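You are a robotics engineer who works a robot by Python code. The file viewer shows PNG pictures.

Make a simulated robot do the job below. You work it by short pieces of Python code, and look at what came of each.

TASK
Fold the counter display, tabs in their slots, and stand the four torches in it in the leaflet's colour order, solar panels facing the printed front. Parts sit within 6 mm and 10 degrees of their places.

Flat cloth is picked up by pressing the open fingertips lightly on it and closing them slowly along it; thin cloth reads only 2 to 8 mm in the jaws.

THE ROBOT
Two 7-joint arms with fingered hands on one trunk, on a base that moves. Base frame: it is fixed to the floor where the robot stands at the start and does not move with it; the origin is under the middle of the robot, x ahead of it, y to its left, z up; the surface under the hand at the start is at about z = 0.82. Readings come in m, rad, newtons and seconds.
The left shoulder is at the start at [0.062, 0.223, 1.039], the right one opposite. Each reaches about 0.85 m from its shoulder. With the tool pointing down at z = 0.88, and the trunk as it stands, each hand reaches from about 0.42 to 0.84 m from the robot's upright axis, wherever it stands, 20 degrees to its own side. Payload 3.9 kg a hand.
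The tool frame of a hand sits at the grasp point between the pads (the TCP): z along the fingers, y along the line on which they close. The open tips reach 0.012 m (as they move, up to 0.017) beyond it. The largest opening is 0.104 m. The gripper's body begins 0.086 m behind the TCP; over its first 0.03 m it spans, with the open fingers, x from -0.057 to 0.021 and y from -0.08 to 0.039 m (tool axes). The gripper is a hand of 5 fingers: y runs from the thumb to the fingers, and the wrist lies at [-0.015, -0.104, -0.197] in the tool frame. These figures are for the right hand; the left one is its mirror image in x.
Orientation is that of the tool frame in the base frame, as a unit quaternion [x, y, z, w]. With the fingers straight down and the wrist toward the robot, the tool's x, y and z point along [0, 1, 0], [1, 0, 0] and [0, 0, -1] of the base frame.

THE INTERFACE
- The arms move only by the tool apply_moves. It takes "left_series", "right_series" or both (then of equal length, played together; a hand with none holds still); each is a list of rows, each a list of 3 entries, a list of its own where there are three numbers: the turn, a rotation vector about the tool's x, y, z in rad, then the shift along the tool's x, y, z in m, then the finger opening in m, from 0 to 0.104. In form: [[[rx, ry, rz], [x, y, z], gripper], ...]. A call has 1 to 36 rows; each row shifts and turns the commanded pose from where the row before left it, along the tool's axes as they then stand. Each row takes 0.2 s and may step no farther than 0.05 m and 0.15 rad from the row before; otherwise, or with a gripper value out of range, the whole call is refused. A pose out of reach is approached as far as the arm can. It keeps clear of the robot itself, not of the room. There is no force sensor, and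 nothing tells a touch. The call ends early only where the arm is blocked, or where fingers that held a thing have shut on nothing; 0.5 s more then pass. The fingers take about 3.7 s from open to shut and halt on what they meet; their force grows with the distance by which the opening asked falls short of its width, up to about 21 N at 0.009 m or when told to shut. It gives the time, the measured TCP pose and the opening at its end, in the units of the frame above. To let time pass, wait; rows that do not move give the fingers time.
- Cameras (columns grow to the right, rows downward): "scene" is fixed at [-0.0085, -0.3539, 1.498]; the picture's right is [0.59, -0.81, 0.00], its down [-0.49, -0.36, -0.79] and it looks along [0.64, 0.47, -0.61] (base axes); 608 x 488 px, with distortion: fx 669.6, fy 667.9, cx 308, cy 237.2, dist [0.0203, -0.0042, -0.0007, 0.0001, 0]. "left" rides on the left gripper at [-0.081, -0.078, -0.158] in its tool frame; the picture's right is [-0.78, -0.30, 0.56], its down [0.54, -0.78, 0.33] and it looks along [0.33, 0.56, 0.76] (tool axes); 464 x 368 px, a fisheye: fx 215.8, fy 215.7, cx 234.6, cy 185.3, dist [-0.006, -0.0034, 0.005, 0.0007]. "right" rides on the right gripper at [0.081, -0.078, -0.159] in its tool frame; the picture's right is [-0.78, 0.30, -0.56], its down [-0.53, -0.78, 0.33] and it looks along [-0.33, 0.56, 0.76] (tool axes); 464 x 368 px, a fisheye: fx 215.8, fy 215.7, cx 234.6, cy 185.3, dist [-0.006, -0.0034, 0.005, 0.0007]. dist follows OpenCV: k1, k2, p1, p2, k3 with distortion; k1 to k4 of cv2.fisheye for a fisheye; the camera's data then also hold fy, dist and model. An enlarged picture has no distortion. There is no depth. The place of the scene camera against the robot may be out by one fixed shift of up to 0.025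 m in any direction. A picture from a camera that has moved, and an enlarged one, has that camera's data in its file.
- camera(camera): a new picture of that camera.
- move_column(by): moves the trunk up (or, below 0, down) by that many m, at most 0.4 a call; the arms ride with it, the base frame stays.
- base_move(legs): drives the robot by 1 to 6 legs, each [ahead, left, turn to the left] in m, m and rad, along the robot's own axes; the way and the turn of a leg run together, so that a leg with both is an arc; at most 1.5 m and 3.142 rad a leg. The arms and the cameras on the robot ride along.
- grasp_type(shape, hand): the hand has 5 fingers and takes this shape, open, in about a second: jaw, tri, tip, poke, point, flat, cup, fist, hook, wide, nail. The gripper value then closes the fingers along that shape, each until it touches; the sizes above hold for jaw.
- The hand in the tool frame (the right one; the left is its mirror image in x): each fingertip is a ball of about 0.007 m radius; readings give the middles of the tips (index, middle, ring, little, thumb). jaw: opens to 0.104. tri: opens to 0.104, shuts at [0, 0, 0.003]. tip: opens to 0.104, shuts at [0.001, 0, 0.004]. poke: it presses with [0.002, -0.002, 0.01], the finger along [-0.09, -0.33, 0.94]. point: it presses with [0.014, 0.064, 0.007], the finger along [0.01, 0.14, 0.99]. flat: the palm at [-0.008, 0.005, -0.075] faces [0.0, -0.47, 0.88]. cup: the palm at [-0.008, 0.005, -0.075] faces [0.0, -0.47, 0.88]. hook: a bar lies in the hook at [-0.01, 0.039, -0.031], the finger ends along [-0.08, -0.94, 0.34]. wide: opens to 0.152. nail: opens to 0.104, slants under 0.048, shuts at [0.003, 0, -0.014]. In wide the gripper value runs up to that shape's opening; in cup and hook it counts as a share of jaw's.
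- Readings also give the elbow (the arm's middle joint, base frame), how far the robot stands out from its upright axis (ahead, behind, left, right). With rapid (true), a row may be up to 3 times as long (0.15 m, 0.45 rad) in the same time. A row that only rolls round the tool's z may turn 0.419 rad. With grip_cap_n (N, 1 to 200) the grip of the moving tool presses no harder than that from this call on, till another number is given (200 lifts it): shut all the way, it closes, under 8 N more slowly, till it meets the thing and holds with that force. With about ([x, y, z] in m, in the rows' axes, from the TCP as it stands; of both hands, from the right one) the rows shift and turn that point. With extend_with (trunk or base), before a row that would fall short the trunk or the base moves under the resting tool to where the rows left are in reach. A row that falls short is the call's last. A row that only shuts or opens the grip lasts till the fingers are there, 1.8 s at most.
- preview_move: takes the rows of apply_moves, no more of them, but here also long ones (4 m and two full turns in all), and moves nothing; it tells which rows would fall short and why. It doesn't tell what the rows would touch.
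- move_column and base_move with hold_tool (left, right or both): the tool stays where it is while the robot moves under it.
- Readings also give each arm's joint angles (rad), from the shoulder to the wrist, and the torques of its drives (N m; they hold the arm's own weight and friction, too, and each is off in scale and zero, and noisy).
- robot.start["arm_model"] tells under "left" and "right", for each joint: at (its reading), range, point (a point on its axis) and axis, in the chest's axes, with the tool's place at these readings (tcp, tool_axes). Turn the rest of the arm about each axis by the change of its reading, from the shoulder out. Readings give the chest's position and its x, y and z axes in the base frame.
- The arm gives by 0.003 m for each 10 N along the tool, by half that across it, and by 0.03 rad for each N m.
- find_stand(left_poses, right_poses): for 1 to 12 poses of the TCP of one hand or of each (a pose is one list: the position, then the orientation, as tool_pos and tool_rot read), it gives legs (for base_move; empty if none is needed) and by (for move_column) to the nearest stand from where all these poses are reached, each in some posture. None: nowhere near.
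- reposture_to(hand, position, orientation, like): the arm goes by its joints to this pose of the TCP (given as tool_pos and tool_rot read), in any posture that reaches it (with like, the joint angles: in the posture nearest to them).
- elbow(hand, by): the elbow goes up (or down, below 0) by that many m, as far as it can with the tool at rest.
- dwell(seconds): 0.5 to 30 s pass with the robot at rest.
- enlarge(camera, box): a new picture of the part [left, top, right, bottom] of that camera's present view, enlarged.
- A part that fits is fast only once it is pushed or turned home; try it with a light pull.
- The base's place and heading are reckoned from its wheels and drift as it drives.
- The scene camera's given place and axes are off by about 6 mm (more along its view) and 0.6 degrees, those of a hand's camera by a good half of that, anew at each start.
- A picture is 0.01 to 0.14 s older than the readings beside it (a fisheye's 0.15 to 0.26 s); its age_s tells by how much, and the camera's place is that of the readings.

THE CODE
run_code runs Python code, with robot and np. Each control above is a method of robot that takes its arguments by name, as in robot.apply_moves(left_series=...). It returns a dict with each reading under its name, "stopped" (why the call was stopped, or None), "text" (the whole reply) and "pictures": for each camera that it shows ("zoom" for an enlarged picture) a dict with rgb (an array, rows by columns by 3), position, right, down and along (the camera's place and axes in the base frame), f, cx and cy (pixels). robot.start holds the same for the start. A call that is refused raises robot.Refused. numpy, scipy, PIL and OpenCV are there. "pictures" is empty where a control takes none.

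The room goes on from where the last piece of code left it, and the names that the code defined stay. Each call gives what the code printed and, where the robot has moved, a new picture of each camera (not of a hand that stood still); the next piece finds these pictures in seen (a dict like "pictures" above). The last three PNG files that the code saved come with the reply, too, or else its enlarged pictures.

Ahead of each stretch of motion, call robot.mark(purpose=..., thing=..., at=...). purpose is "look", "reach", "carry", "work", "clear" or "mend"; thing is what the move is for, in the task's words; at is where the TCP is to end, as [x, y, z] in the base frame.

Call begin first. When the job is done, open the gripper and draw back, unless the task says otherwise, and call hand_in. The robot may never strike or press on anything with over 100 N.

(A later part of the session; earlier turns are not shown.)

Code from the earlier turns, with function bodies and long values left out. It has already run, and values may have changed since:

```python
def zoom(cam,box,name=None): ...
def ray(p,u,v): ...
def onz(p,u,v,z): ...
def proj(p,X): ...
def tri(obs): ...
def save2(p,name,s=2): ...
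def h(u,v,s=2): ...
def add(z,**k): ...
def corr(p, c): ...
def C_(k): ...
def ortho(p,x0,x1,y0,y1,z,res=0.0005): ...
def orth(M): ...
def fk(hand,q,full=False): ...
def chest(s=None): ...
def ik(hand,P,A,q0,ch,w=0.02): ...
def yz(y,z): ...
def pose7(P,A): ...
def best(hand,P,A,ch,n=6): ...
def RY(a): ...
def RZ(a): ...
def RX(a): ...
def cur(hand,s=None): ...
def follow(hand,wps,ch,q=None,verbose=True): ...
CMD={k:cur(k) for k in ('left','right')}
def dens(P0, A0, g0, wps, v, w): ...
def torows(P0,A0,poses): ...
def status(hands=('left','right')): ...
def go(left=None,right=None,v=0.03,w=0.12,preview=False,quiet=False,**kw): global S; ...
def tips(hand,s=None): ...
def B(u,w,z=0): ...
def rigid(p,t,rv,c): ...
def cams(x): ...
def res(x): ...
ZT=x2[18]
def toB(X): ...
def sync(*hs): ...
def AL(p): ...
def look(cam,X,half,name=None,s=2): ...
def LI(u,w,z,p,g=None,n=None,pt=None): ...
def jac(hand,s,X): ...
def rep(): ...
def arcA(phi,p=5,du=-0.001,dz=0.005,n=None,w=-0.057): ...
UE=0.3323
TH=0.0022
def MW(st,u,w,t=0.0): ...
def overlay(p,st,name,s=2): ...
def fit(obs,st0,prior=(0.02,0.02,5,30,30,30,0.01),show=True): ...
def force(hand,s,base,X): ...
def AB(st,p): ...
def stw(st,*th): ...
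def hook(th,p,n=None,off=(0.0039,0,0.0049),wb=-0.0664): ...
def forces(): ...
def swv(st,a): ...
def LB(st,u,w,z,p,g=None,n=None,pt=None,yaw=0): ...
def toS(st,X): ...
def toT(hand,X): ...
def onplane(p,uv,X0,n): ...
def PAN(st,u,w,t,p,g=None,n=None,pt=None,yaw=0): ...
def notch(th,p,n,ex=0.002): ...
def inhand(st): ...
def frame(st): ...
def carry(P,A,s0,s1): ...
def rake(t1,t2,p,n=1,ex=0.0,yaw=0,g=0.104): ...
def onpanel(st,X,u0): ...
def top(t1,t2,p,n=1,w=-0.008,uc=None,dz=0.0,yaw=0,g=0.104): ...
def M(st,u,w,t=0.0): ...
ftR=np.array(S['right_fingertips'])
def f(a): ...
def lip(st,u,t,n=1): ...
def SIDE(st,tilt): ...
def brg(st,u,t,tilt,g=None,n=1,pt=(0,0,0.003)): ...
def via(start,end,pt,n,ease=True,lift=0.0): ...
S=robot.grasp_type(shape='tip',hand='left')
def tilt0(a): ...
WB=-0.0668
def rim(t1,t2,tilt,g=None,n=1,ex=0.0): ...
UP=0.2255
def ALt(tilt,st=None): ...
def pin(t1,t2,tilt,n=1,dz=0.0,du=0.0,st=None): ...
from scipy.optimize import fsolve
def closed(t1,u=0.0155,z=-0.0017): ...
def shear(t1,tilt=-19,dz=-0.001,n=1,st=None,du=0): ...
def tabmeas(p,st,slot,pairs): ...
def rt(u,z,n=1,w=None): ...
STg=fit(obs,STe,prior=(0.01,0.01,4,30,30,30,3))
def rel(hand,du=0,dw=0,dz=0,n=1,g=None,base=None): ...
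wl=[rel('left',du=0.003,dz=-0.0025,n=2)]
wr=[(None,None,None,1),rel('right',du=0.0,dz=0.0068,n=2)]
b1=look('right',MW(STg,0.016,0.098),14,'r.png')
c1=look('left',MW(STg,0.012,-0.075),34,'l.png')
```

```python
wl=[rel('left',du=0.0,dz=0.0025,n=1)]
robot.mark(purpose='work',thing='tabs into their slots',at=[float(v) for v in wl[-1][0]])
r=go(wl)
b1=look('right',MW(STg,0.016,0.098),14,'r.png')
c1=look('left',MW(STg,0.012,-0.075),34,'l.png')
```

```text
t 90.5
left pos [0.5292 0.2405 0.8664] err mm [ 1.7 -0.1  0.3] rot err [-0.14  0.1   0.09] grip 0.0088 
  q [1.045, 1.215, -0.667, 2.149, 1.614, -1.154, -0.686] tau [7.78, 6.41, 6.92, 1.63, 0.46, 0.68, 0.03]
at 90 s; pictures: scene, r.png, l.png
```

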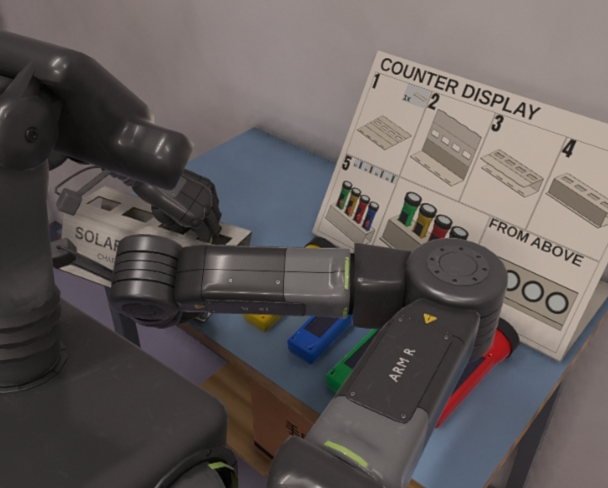

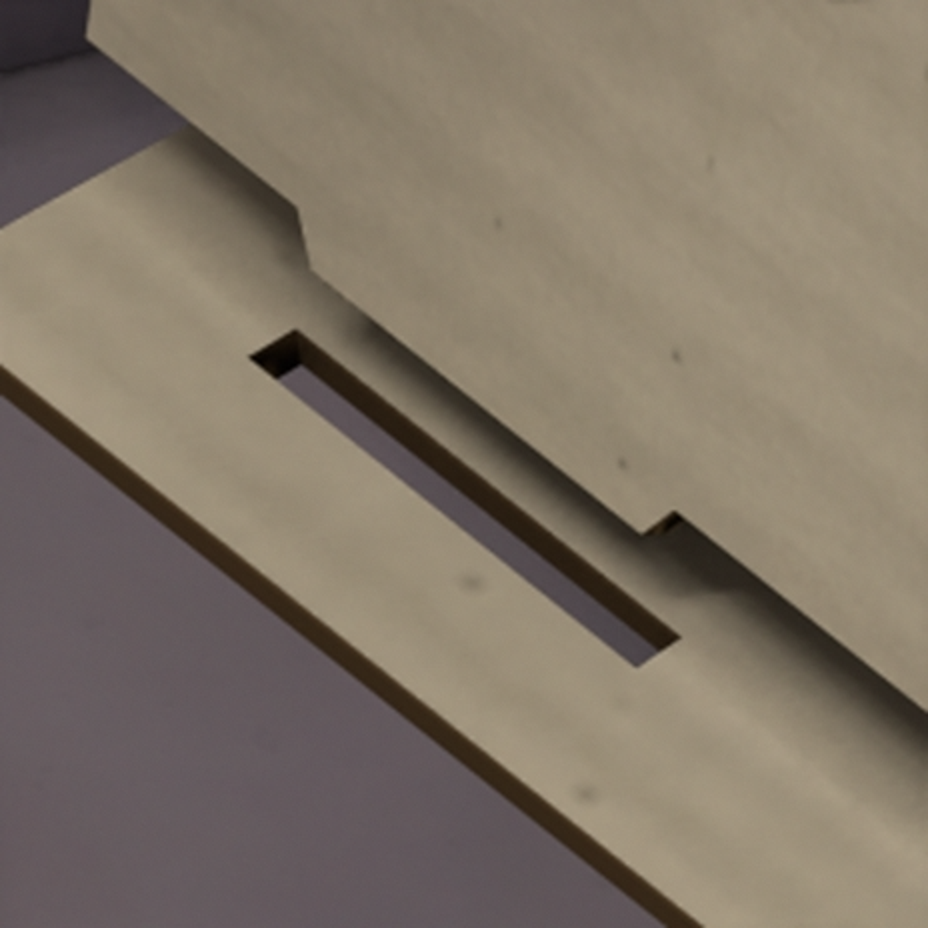

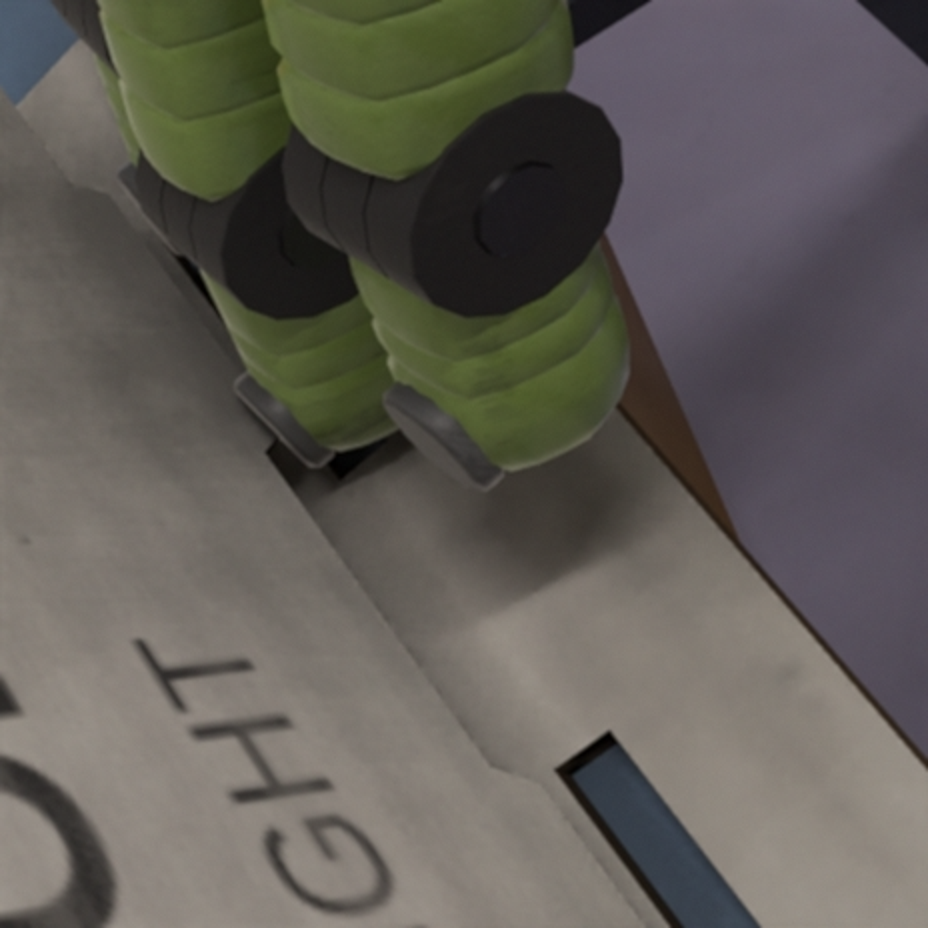

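```python
tabmeas(b1,STg,[(248,357),(637,667)],{'tab':((311,269),(644,534)),'shoulder':((297,207),(676,510)),'far':((296,329),(682,637))})
for nm,uv,zz in [('s3NR',(611,731),0),('s3FR',(555,769),0),('nail',(235,387),0.007),('nail',(312,468),0.007),('tab3 edge',(600,856),0.006),('shoulder',(400,641),0.009)]:
    print(nm,toS(STg,onz(c1,*h(*uv),ZT+zz)))
print(S['right_fingertips'])
print(np.round([toS(STg,x) for x in tips('right')],4))
zr=look('right',MW(STg,0.3,-0.02),90,'r2.png')
```

```text
tab u 0.0184 z 0.0065 apparent u 0.0238
shoulder u 0.0196 z 0.0092 apparent u 0.0274
far u 0.0187 z -0.0 apparent u 0.0186
s3NR [ 0.0118 -0.0504  0.    ]
s3FR [ 0.0164 -0.0505  0.    ]
nail [ 0.0168 -0.0892  0.007 ]
nail [ 0.0157 -0.0787  0.007 ]
tab3 edge [ 0.0158 -0.0411  0.006 ]
shoulder [ 0.0174 -0.0616  0.009 ]
[[0.0122, 0.0959, -0.0251], [-0.0113, 0.1058, -0.019], [-0.0316, 0.0972, -0.0233], [-0.0548, 0.0761, -0.0375], [0.0404, 0.0561, -0.0473]]
[[-0.0036 -0.0666  0.0219]
 [ 0.0087 -0.085   0.0078]
 [ 0.0055 -0.1072  0.008 ]
 [-0.0067 -0.1375  0.0192]
 [-0.0412 -0.0547  0.0582]]
at 90 s; pictures: r2.png
```

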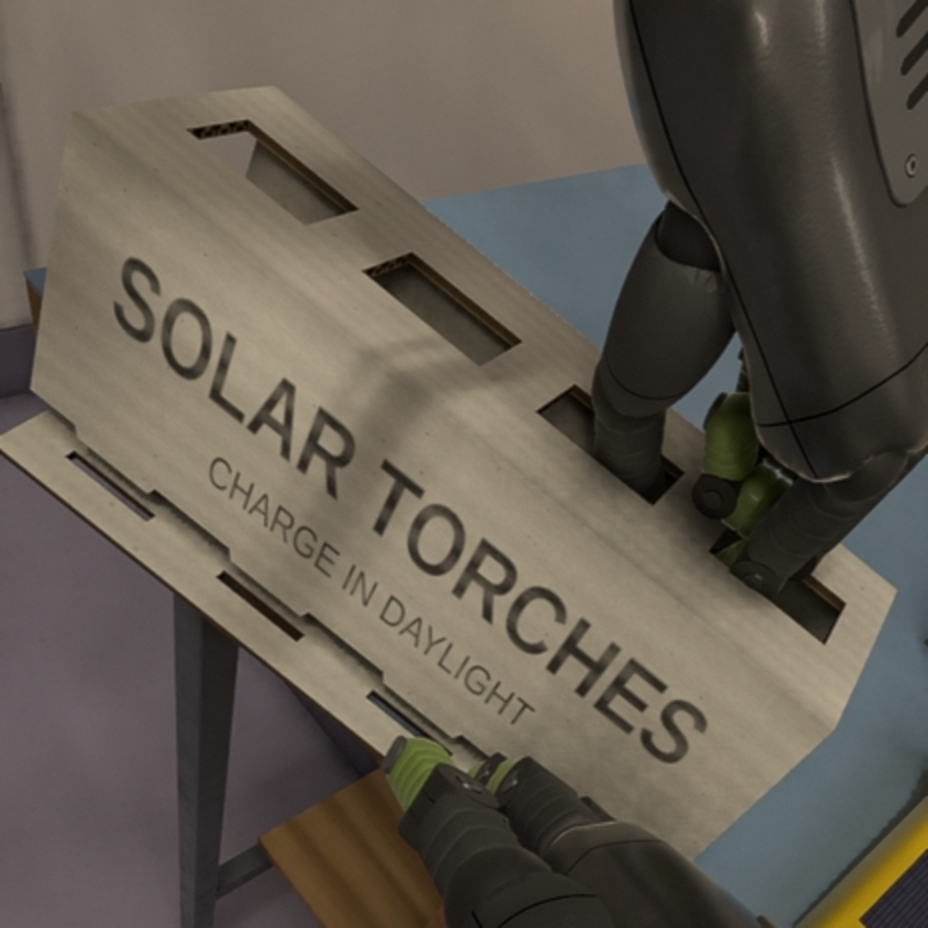

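```python
wr=[rel('right',du=-0.0015,dz=0.0005,n=1)]
wl=[(None,None,None,1),rel('left',du=0.0,dz=-0.005,n=5)]
robot.mark(purpose='work',thing='tabs into their slots',at=[float(v) for v in wl[-1][0]])
r=go(wl,wr)
b1=look('right',MW(STg,0.016,0.098),14,'r.png')
c1=look('left',MW(STg,0.012,-0.075),34,'l.png')
```

```text
t 91.8
left pos [0.5278 0.2412 0.861 ] err mm [ 0.3  0.6 -0.1] rot err [-0.    0.23 -0.11] grip 0.0081 
  q [1.033, 1.216, -0.67, 2.15, 1.607, -1.143, -0.688] tau [7.55, 6.53, 6.29, 1.48, 0.17, 0.43, 0.07]
right pos [0.3397 0.1717 0.8341] err mm [-1.2  0.5 -1.4] rot err [-0.04 -0.09  0.1 ] grip 0.0959 
  q [1.751, -0.044, -1.566, 2.136, -2.079, 1.426, -1.257] tau [14.22, 0.05, 4.51, 0.75, -1.28, -0.18, -0.13]
at 92 s; pictures: scene, left, r.png, l.png
```

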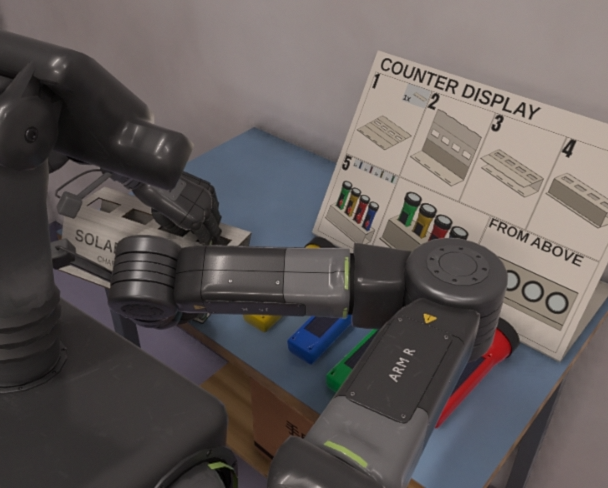

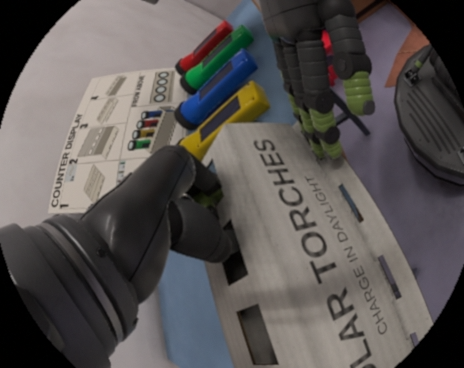

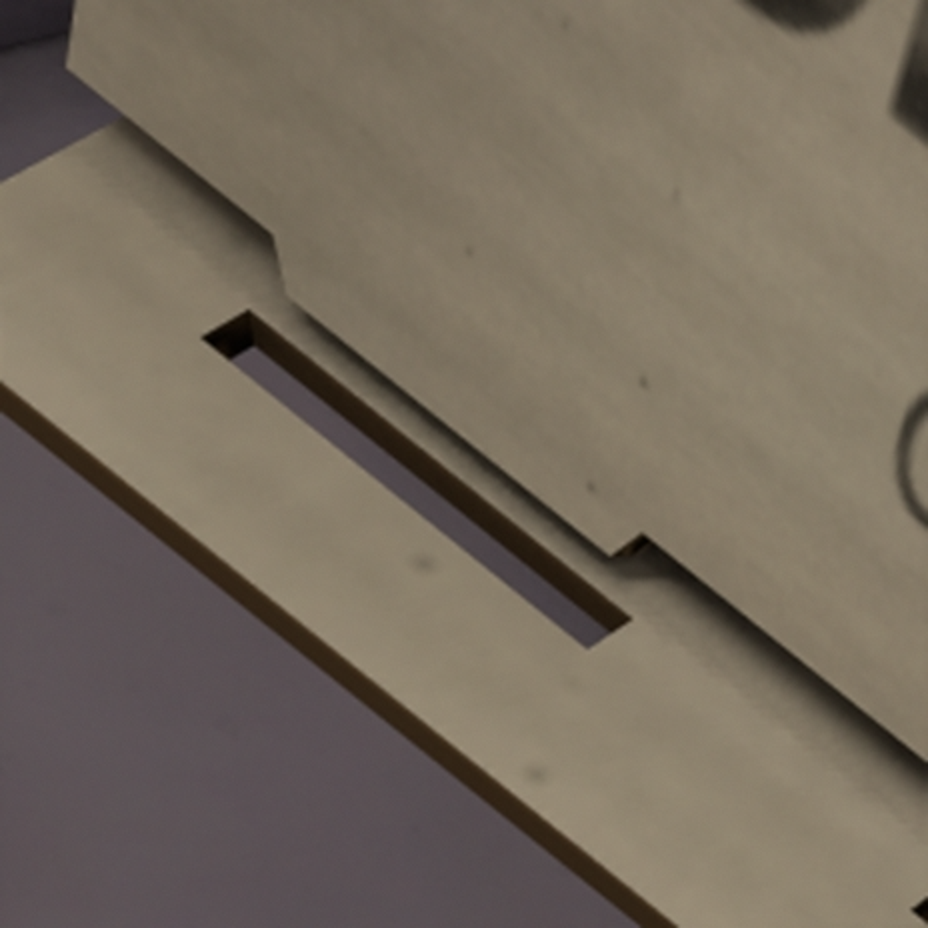

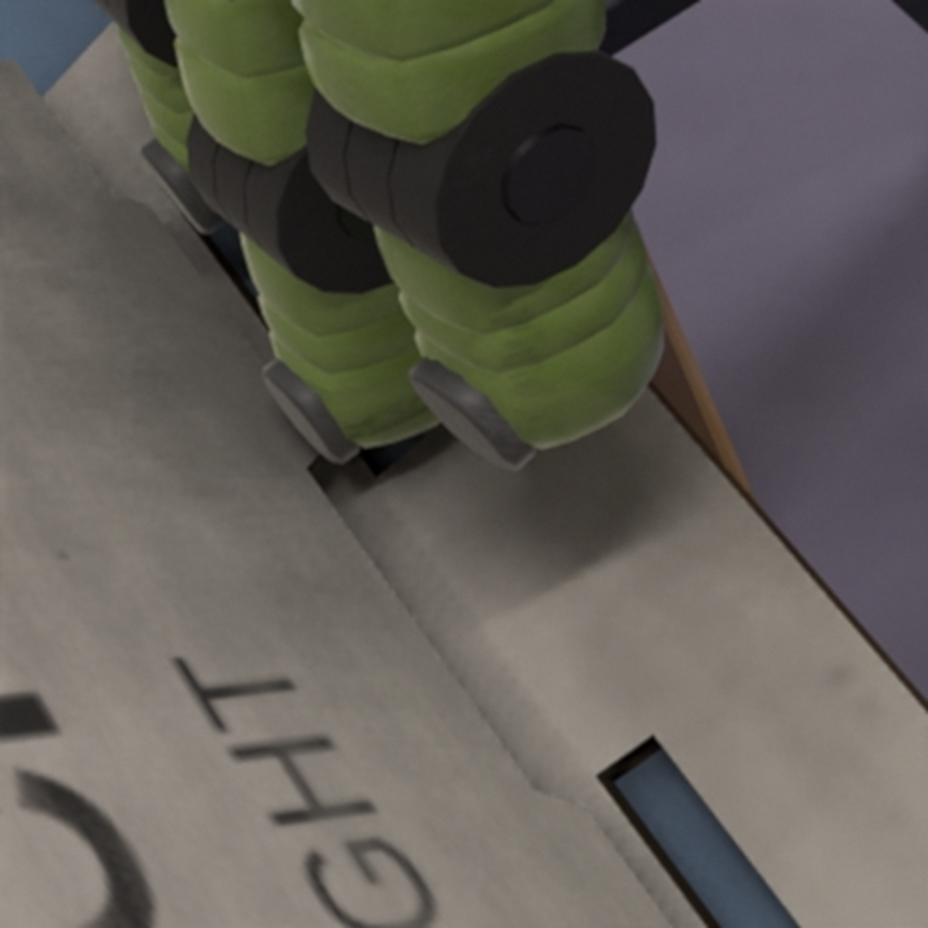

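```python
tabmeas(b1,STg,[(201,337),(588,649)],{'tab':((288,298),(611,556)),'shoulder':((274,234),(643,533)),'far':((248,309),(633,619))})
print(S['right_fingertips'])
print(np.round([toS(STg,x) for x in tips('right')],4))
zr=look('right',MW(STg,0.3,-0.02),95,'r2.png')
zs=look('scene',MW(STg,0.2,0),130,'s.png')
zl=look('left',MW(STg,0.3,-0.03),120,'l.png')
```

```text
tab u 0.0199 z 0.0023 apparent u 0.0218
shoulder u 0.0211 z 0.0051 apparent u 0.0254
far u 0.0186 z -0.0 apparent u 0.0186
[[0.0122, 0.0959, -0.0251], [-0.0113, 0.1058, -0.019], [-0.0316, 0.0972, -0.0233], [-0.0548, 0.0761, -0.0375], [0.0404, 0.0561, -0.0473]]
[[-0.0063 -0.0659  0.0208]
 [ 0.006  -0.0843  0.0068]
 [ 0.0027 -0.1066  0.007 ]
 [-0.0094 -0.1368  0.0182]
 [-0.0439 -0.054   0.0571]]
at 92 s; pictures: r2.png, s.png, l.png
```

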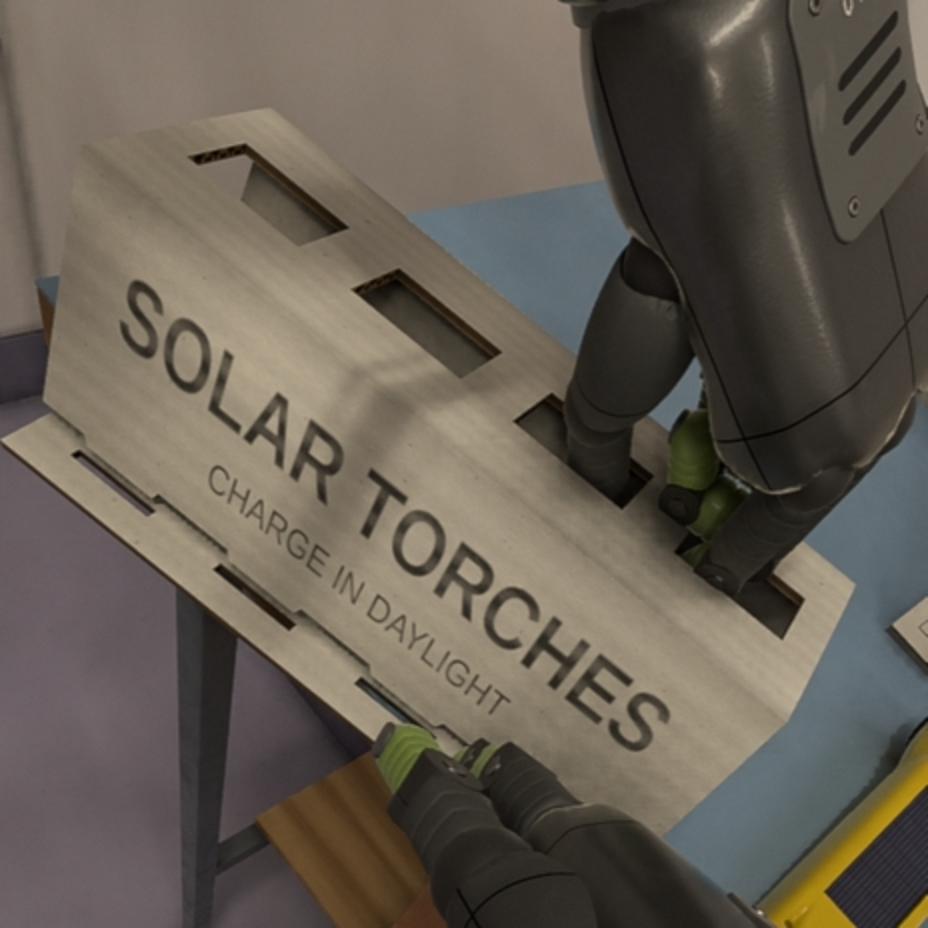

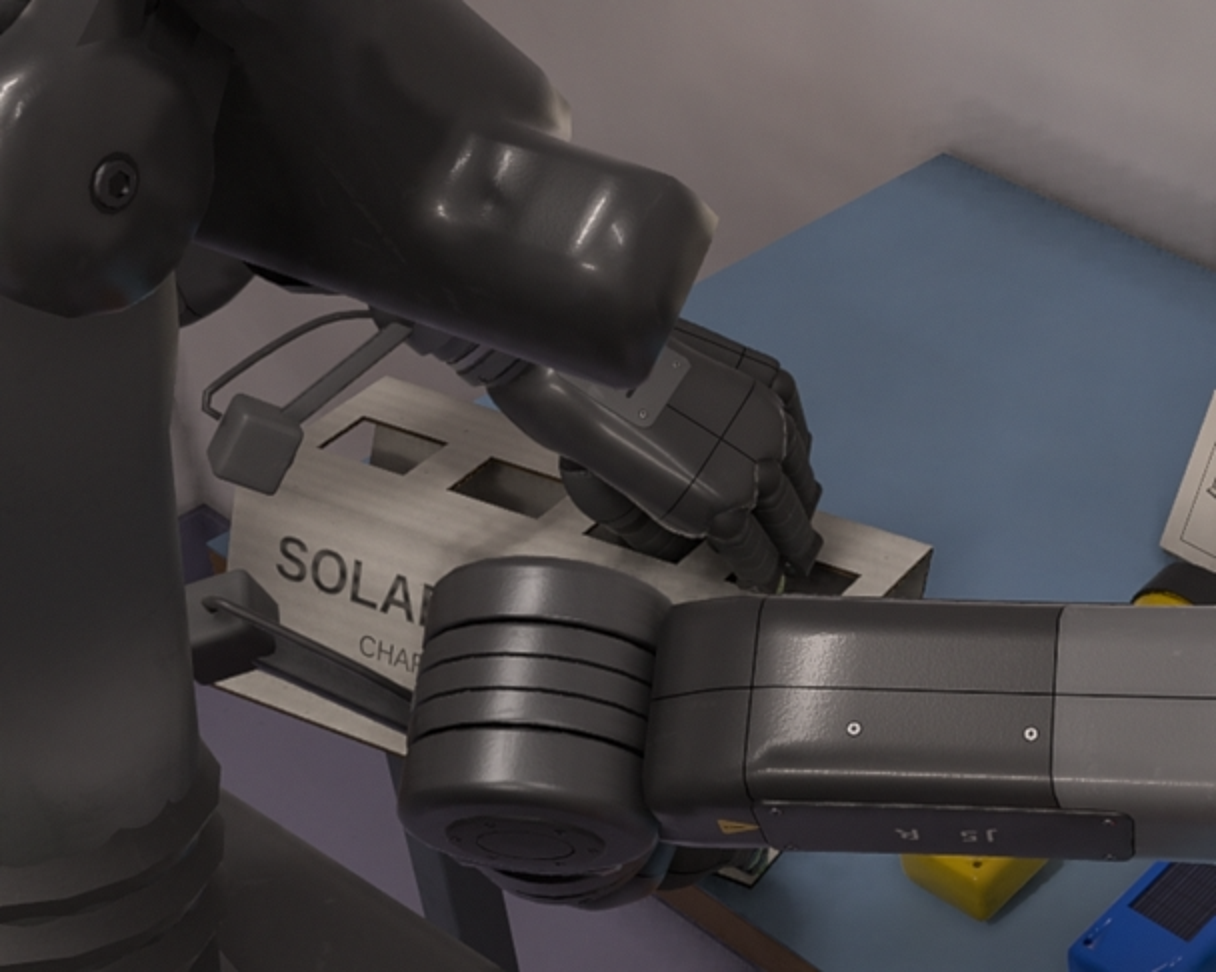

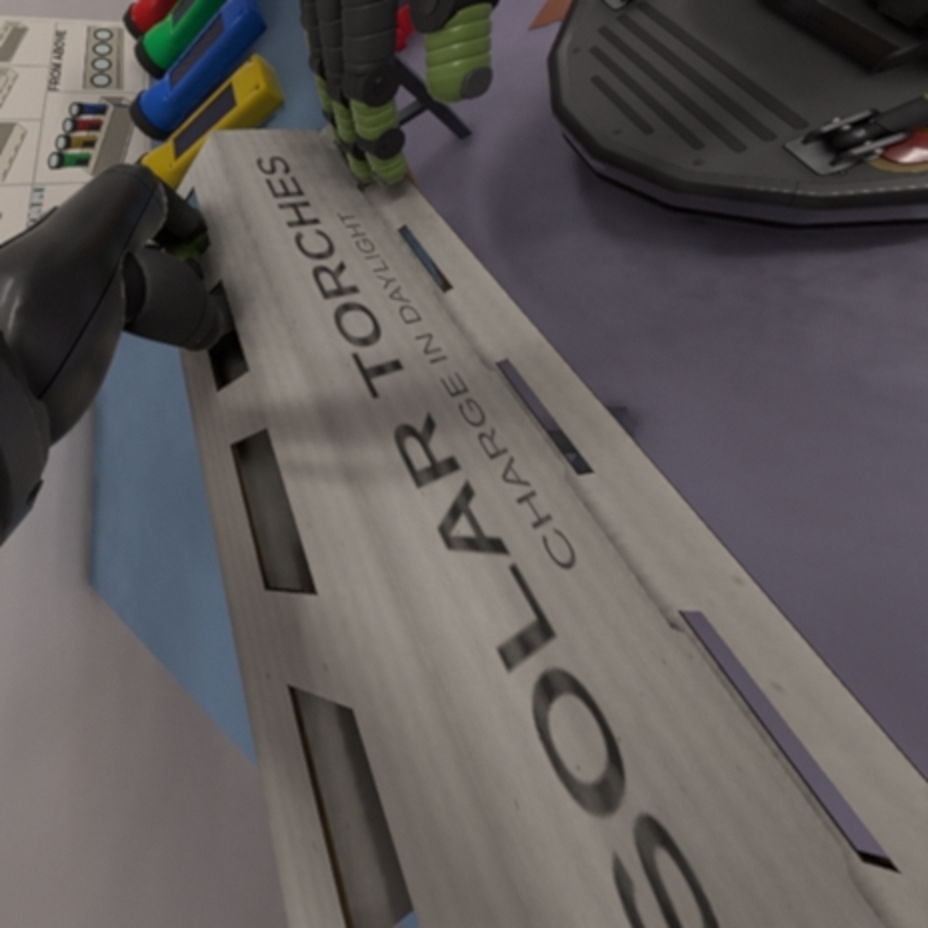

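```python
STo=STg.copy()
obs=[(zs,{'k2Lo':(386,377),'k2Ro':(934,549),'h1FLo':(316,448),'h1NLo':(363,416),'h1NRo':(448,442),'h1FRo':(404,475),'h2FLo':(448,489),'h2NLo':(492,456),'h2FRo':(537,518),'h4NRo':(861,574),'cNR':(749,883)}),
(zr,{'cFLo':(42,402),'cNL':(1,440),'k3Lo':(80,145),'k2Lo':(270,108),'k2Ro':(856,585),'s1NL':(70,454),'s1FL':(79,450),'s1FR':(157,512),'s1NR':(148,517),'s2NL':(214,569),'s2FL':(223,564),'s2FR':(299,625),'s2NR':(291,631),'s3NL':(356,682),'s3FL':(363,676),'h1FLo':(186,158),'h1NLo':(245,143),'h1NRo':(349,228),'h1FRo':(299,247),'h2FLo':(352,290),'h2NLo':(399,267),'h2NRo':(503,352),'h2FRo':(462,379),'h3FLo':(514,421),'h3NLo':(551,392),'h3FRo':(622,509),'h3NRo':(654,477),'h4FLo':(674,552),'h4NRo':(805,600),'h4FRo':(783,640)}),
(zl,{'h2NRo':(230,445),'h2FRo':(267,428),'h2FLo':(317,594),'h2NLo':(265,591),'h1NRo':(288,685),'h1FRo':(354,710),'s1FR':(679,611),'s1NR':(698,611),'s1NL':(900,873),'s2FR':(495,363),'s2NR':(508,360),'s2NL':(594,472),'s2FL':(578,475),'s3FR':(397,229),'s3NR':(406,225),'s3NL':(453,288),'s3FL':(443,292)})]
STg=fit(obs,STo,prior=(0.01,0.01,4,30,30,30,3))
print('tab',M(np.r_[0,0,0,STg[3:6],0],UE+0.0032,0,TH))
print('pinch pt in cmd tool',CMD['left'][1].T@(MW(STg,UP,WB,TH/2)-CMD['left'][0]))
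print('rim',toT('left',MW(STg,0.2342,WB,TH)),'back rim',toT('left',MW(STg,0.2058,WB,TH)))
print(np.round([toS(STg,x) for x in tips('right')],4));print(np.round([toS(STg,x) for x in tips('left')],4))
for t1 in (65.6,): 
    print(fsolve(lambda x:M(np.r_[0,0,0,t1,x[0],x[1],0],UE+0.0032,0,TH)[[0,2]]-[0.017,0.0076],[110,70]))
print(fsolve(lambda x:M(np.r_[0,0,0,STg[3],x[0],x[1],0],UE+0.0032,0,TH)[[0,2]]-[0.0197,0.0023],[110,70]))
```

```text
state [ -0.0581  -0.0165  13.4898  60.0465 115.962   68.1517  -0.194 ] +- [0.0007 0.0007 0.0907 0.361  0.4003 0.6973 0.2184] res mm [0.7 0.8 0.5 0.2 0.4 0.2 0.8 0.6 0.3 0.2 0.9 0.  0.  0.5 0.7 0.3 0.3 0.1 0.1 0.2 0.2 0.7 0.4 0.1 0.4 0.3 0.4 0.1 0.2 0.4 0.4 0.2 0.2 0.4 0.2 0.4 0.3
 0.5 0.3 0.6 0.1 0.  0.3 0.5 0.2 0.  0.2 0.2 0.3 0.4 0.1 0.6 0.4 0.3 0.1 1.  0.  0.5]
tab [0.0188 0.     0.0022]
pinch pt in cmd tool [-0.0014  0.0018 -0.0258]
rim [-0.0094  0.0025 -0.0304] back rim [ 0.0167  0.0024 -0.0193]
[[-0.0032 -0.0679  0.0208]
 [ 0.0092 -0.0862  0.0068]
 [ 0.0061 -0.1085  0.007 ]
 [-0.0059 -0.1388  0.0182]
 [-0.0409 -0.0562  0.0571]]
[[ 0.0997 -0.0754  0.0357]
 [ 0.093  -0.0608  0.0862]
 [ 0.1058 -0.0571  0.0993]
 [ 0.1135 -0.0542  0.1104]
 [ 0.1012 -0.0536  0.0366]]
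[107.775   74.2134]
[115.6385  69.236 ]
at 92 s; pictures: none, as the robot has not moved
```

```python
Rg=frame(STg)[0]
def freepose(u,z,t3): return fsolve(lambda x:M(np.r_[0,0,0,x[0],x[1],t3,0],UE+0.0032,0,TH)[[0,2]]-[u,z],[62,115])
def pp(th): return M(np.r_[0,0,0,th[0],th[1],60,0],UP,0,TH/2)
a0=freepose(0.0197,0.0023,68.7);a1=freepose(0.0155,0.0025,68.7);a2=freepose(0.015,-0.0013,68.7)
print(a0,a1,a2,pp(a1)-pp(a0),pp(a2)-pp(a1))
d=pp(a1)-pp(a0)
wr=[rel('right',du=-0.0055,dz=0.001,n=1),rel('right',du=-0.006,dz=-0.0075,n=2)]
wl=[(None,None,None,3),rel('left',du=d[0]-0.0005,dz=d[2],n=2)]
robot.mark(purpose='work',thing='tabs into their slots',at=[float(v) for v in wl[-1][0]])
r=go(wl,wr)
b1=look('right',MW(STg,0.016,0.098),14,'r.png')
c1=look('left',MW(STg,0.012,-0.075),34,'l.png')
print(np.round([toS(STg,x) for x in tips('right')],4))
```

```text
[ 59.4475 116.2018] [ 64.5562 112.4039] [ 67.4912 112.0262] [-0.0056  0.      0.0018] [-0.0034  0.     -0.0008]
t 93.3
left pos [0.5228 0.2403 0.863 ] err mm [1.3 0.9 0.1] rot err [-0.01  0.11  0.  ] grip 0.0102 
  q [1.028, 1.232, -0.665, 2.169, 1.613, -1.138, -0.677] tau [6.97, 6.3, 6.36, 1.97, 0.53, 0.49, 0.07]
right pos [0.3353 0.1699 0.8299] err mm [ 0.2 -0.2  1.9] rot err [ 0.37 -1.19  0.16] grip 0.0959 
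  q [1.745, -0.054, -1.587, 2.159, -2.117, 1.435, -1.223] tau [13.11, -0.66, 2.96, 0.53, -0.25, 0.04, -0.07]
[[-0.0081 -0.0688  0.0186]
 [ 0.007  -0.086   0.0064]
 [ 0.0026 -0.1097  0.006 ]
 [-0.0106 -0.1396  0.0157]
 [-0.0465 -0.0572  0.0542]]
at 93 s; pictures: scene, right, left, r.png, l.png
```

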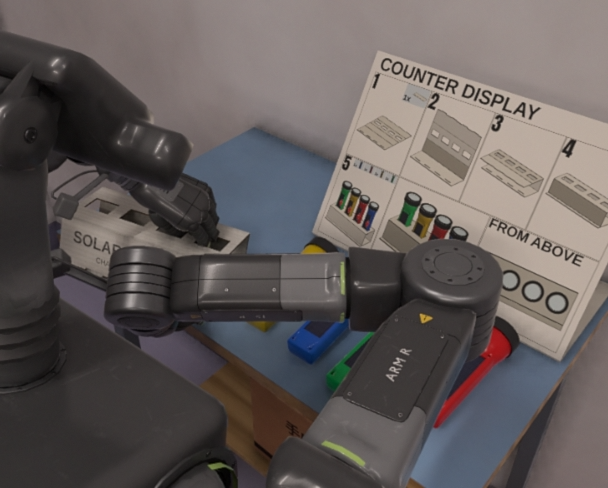

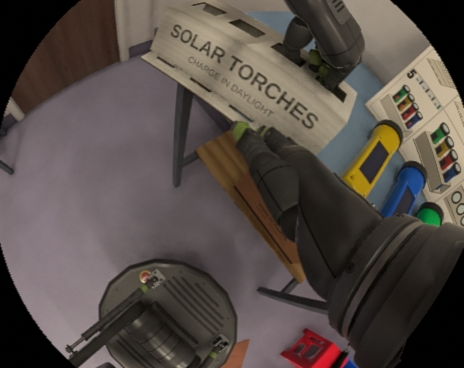

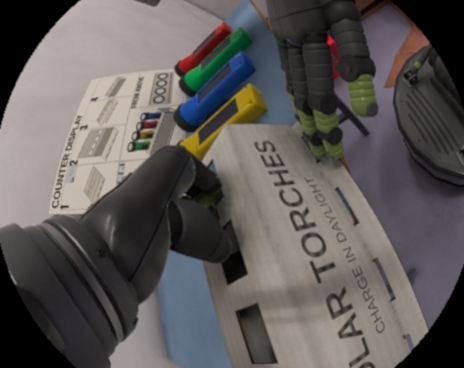

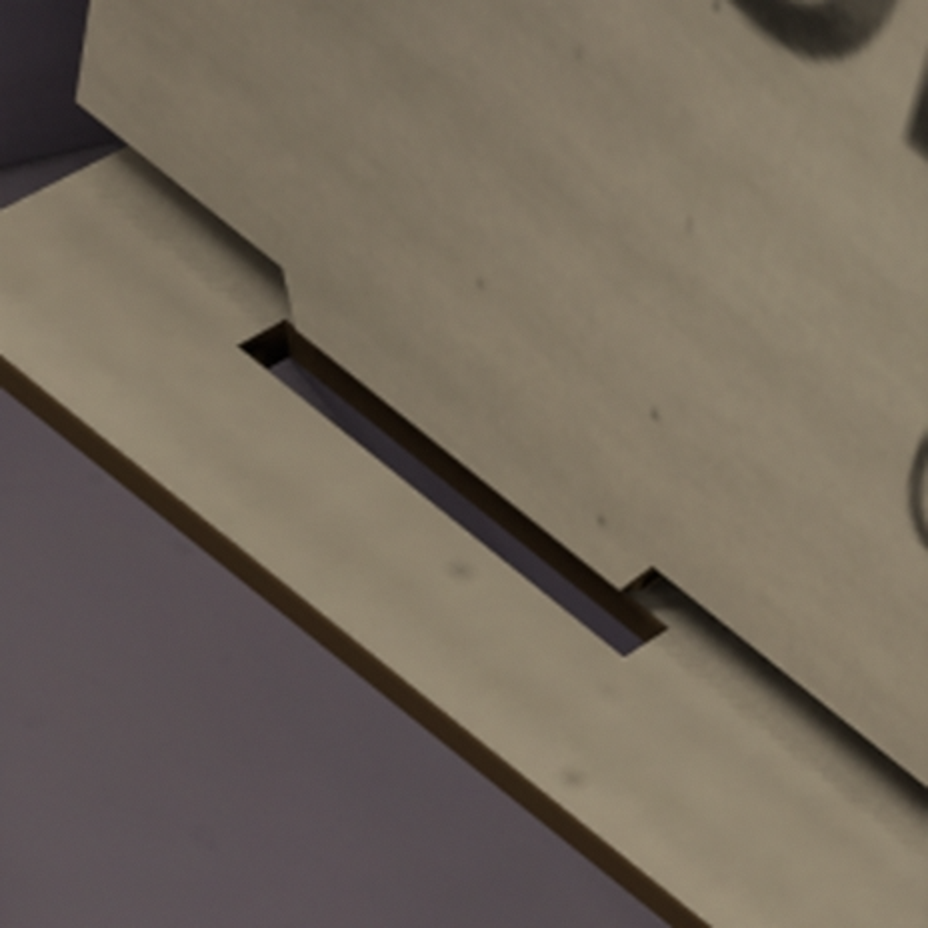

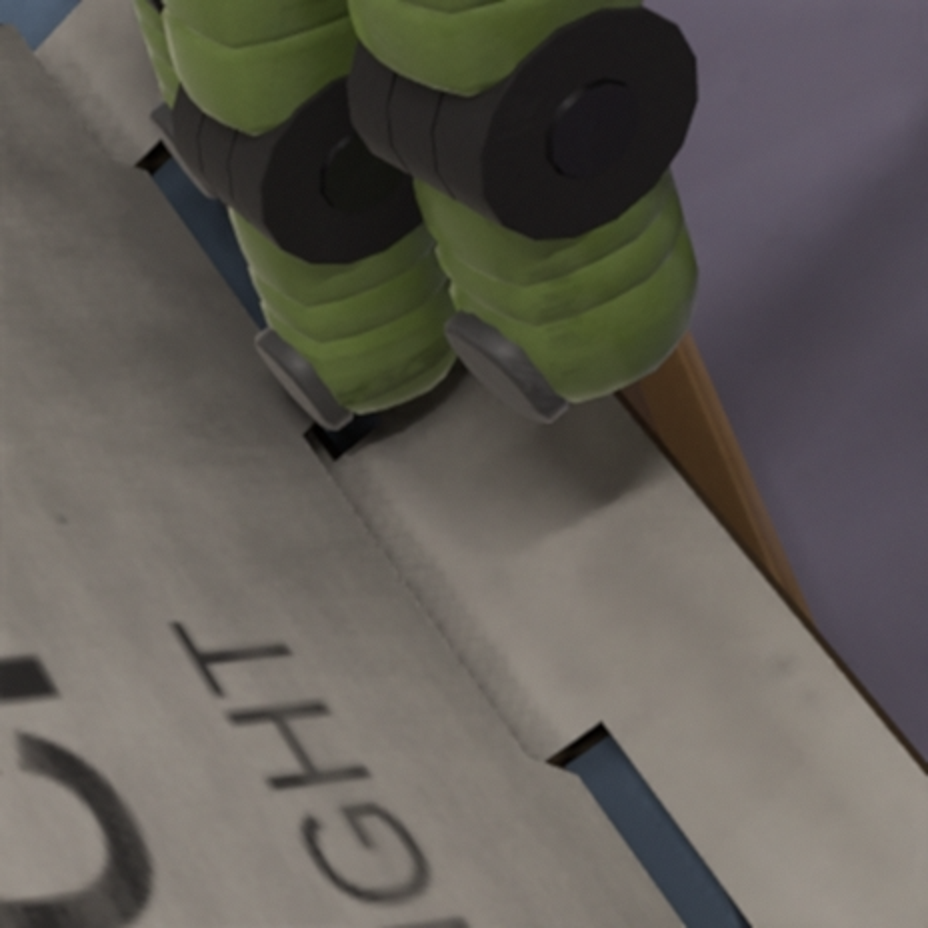

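```python
tabmeas(b1,STg,[(237,346),(624,657)],{'tab':((295,329),(622,590)),'shoulder':((283,266),(653,566)),'far':((285,319),(668,628))})
for nm,uv,zz in [('s3NR',(603,721),0),('s4FL',(335,461),0),('nail',(256,343),0.0055),('nail',(333,431),0.0055),('tab3 edge',(630,848),0.002),('s3 near',(676,824),0),('shoulder',(420,605),0.005)]:
    print(nm,toS(STg,onz(c1,*h(*uv),ZT+zz)))
```

```text
tab u 0.017 z 0.0019 apparent u 0.0186
shoulder u 0.0182 z 0.0046 apparent u 0.0224
far u 0.0186 z 0.0001 apparent u 0.0187
s3NR [ 0.0116 -0.0524  0.    ]
s4FL [ 0.0163 -0.0825  0.    ]
nail [ 0.0143 -0.092   0.0055]
nail [ 0.0135 -0.0813  0.0055]
tab3 edge [ 0.0146 -0.0431  0.002 ]
s3 near [ 0.0118 -0.0435  0.    ]
shoulder [ 0.0158 -0.0656  0.005 ]
at 93 s; pictures: none, as the robot has not moved
```

```python
wl=[rel('left',du=-0.003,dz=0.001,n=2),rel('left',du=-0.006,dz=-0.0005,n=2),rel('left',du=-0.007,dz=-0.003,n=2)]
robot.mark(purpose='work',thing='tabs into their slots',at=[float(v) for v in wl[-1][0]])
r=go(wl)
b1=look('right',MW(STg,0.016,0.098),14,'r.png')
c1=look('left',MW(STg,0.012,-0.075),34,'l.png')
zr=look('right',MW(STg,0.3,-0.02),95,'r2.png')
```

```text
t 95.0
left pos [0.5159 0.2365 0.8627] err mm [ 1.2 -1.6  2.8] rot err [-0.1  -0.14 -0.01] grip 0.0088 
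  q [1.016, 1.246, -0.66, 2.194, 1.609, -1.122, -0.663] tau [4.78, 6.01, 3.67, 2.25, 0.88, -0.57, 0.06]
at 95 s; pictures: scene, left, r.png, l.png, r2.png
```

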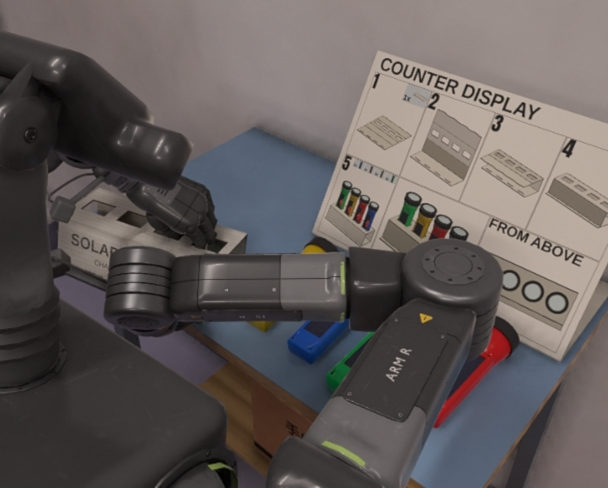

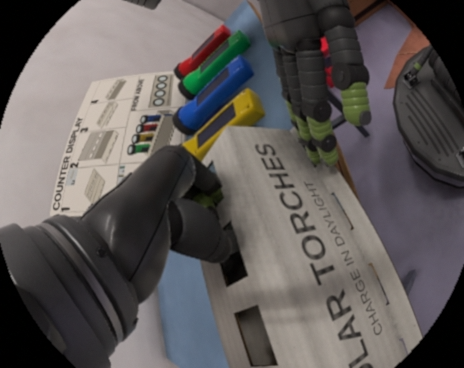

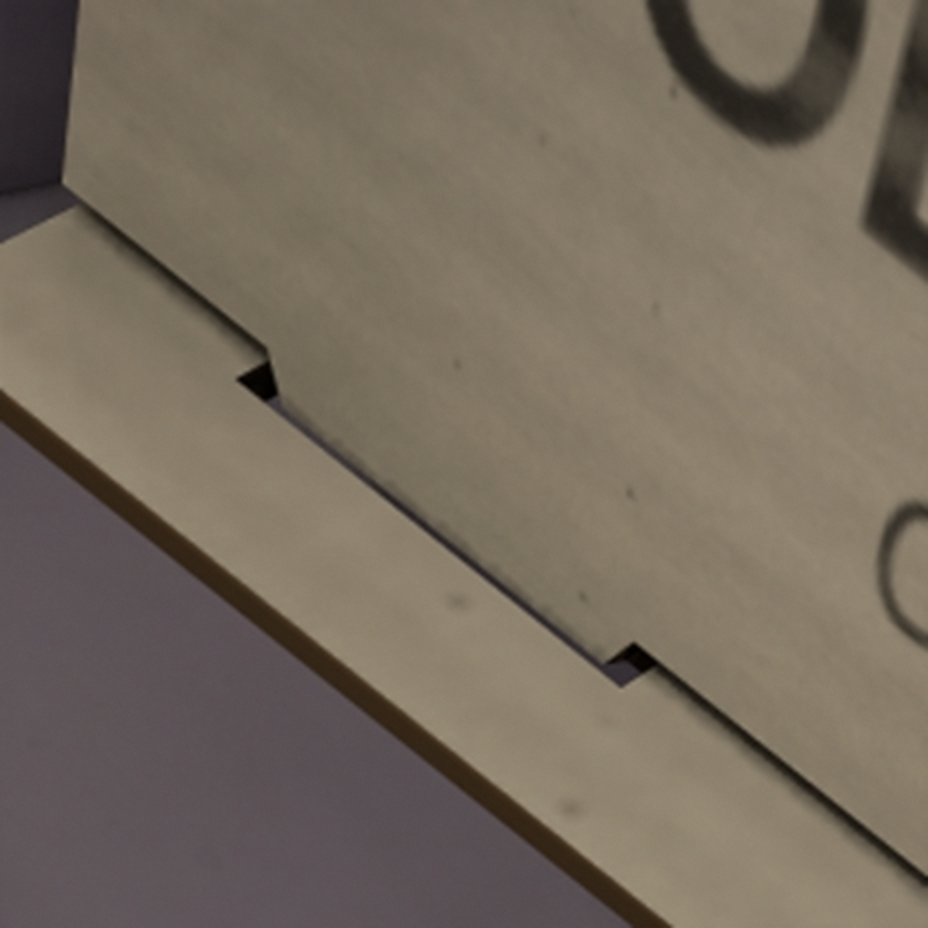

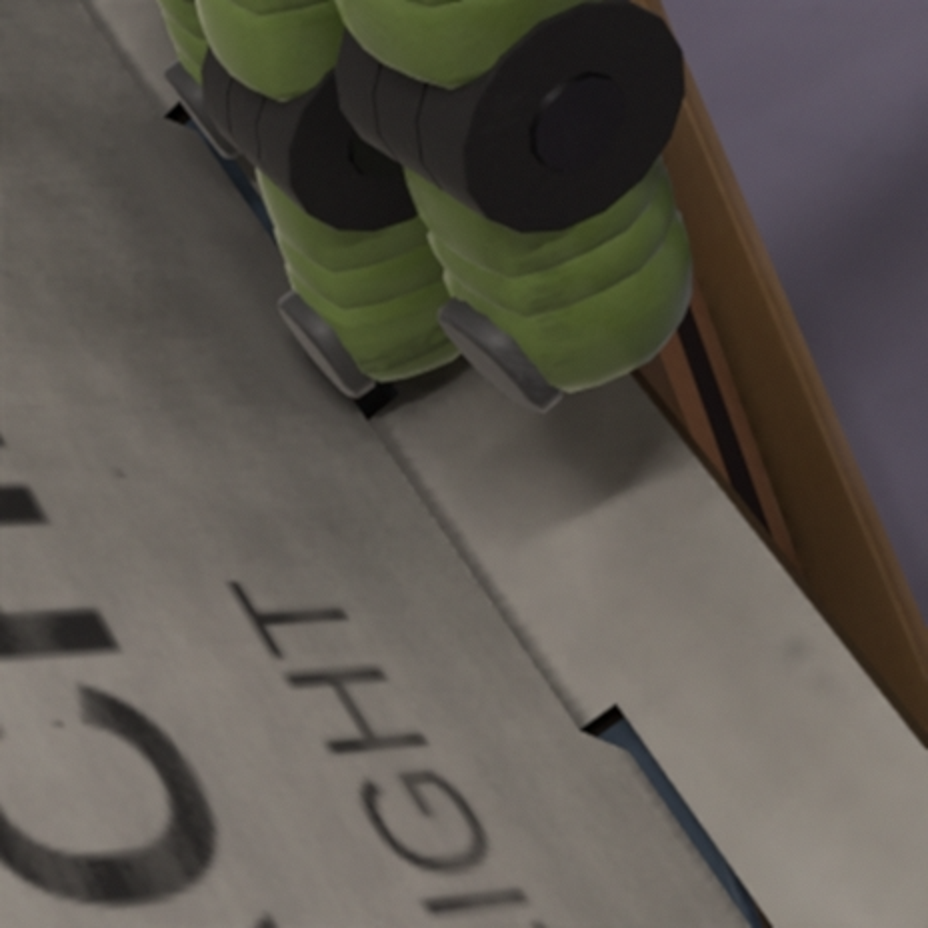

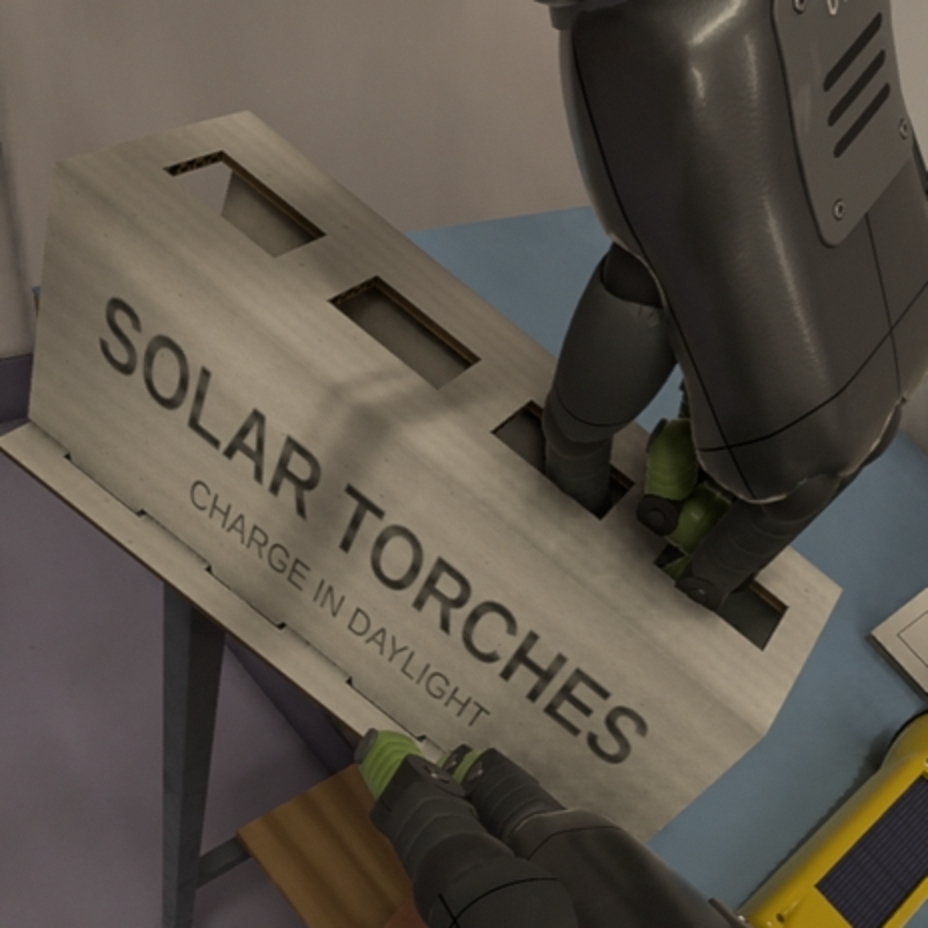

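```python
tabmeas(b1,STg,[(234,379),(621,688)],{'tab':((282,406),(603,666)),'shoulder':((268,346),(634,642))})
STo=STg.copy()
obs=[(zr,{'cFLo':(27,416),'k3Lo':(56,164),'k2Lo':(248,110),'k2Ro':(842,589),'h1FLo':(162,169),'h1NLo':(223,150),'h1NRo':(328,236),'h1FRo':(275,258),'h2FLo':(327,301),'h2NLo':(378,274),'h2NRo':(483,360),'h2FRo':(438,390),'h3FLo':(491,432),'h3NLo':(532,399),'h3FRo':(601,521),'h3NRo':(635,484),'h4FLo':(653,563),'h4NRo':(789,607),'h4FRo':(763,652),'s1NL':(63,456),'s2NL':(204,568),'s3NL':(346,680)})]
STg=fit(obs,np.r_[STo[:3],67,112,69,0],prior=(0.002,0.002,2,30,30,30,0.1))
print('tab',M(np.r_[0,0,0,STg[3:6],0],UE+0.0032,0,TH))
print('pinch pt in cmd tool',CMD['left'][1].T@(MW(STg,UP,WB,TH/2)-CMD['left'][0]))
print(np.round([toS(STg,x) for x in tips('right')],4));print(np.round([toS(STg,x) for x in tips('left')],4))
zs=look('scene',MW(STg,0.2,0),130,'s.png')
```

```text
tab u 0.0154 z -0.0008 apparent u 0.0147
shoulder u 0.0165 z 0.0019 apparent u 0.0182
state [ -0.0591  -0.0162  13.8286  68.0659 111.6237  68.8368  -0.016 ] +- [0.0012 0.0011 0.2278 0.483  0.5796 0.703  0.0966] res mm [0.6 0.6 0.6 0.1 0.3 0.4 0.6 0.3 0.1 0.3 0.6 0.1 0.2 0.1 0.1 0.3 0.2 0.1 0.2 0.2 0.3 0.5]
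tab [ 0.0147  0.     -0.0014]
pinch pt in cmd tool [ 0.0026  0.0009 -0.0268]
[[-0.0071 -0.0676  0.0197]
 [ 0.0053 -0.0847  0.0062]
 [ 0.0042 -0.1096  0.006 ]
 [-0.01   -0.1385  0.0166]
 [-0.0455 -0.0559  0.0552]]
[[ 0.0873 -0.0788  0.0384]
 [ 0.0801 -0.0624  0.0892]
 [ 0.0934 -0.0603  0.101 ]
 [ 0.101  -0.0575  0.1121]
 [ 0.0892 -0.057   0.0383]]
at 95 s; pictures: s.png
```

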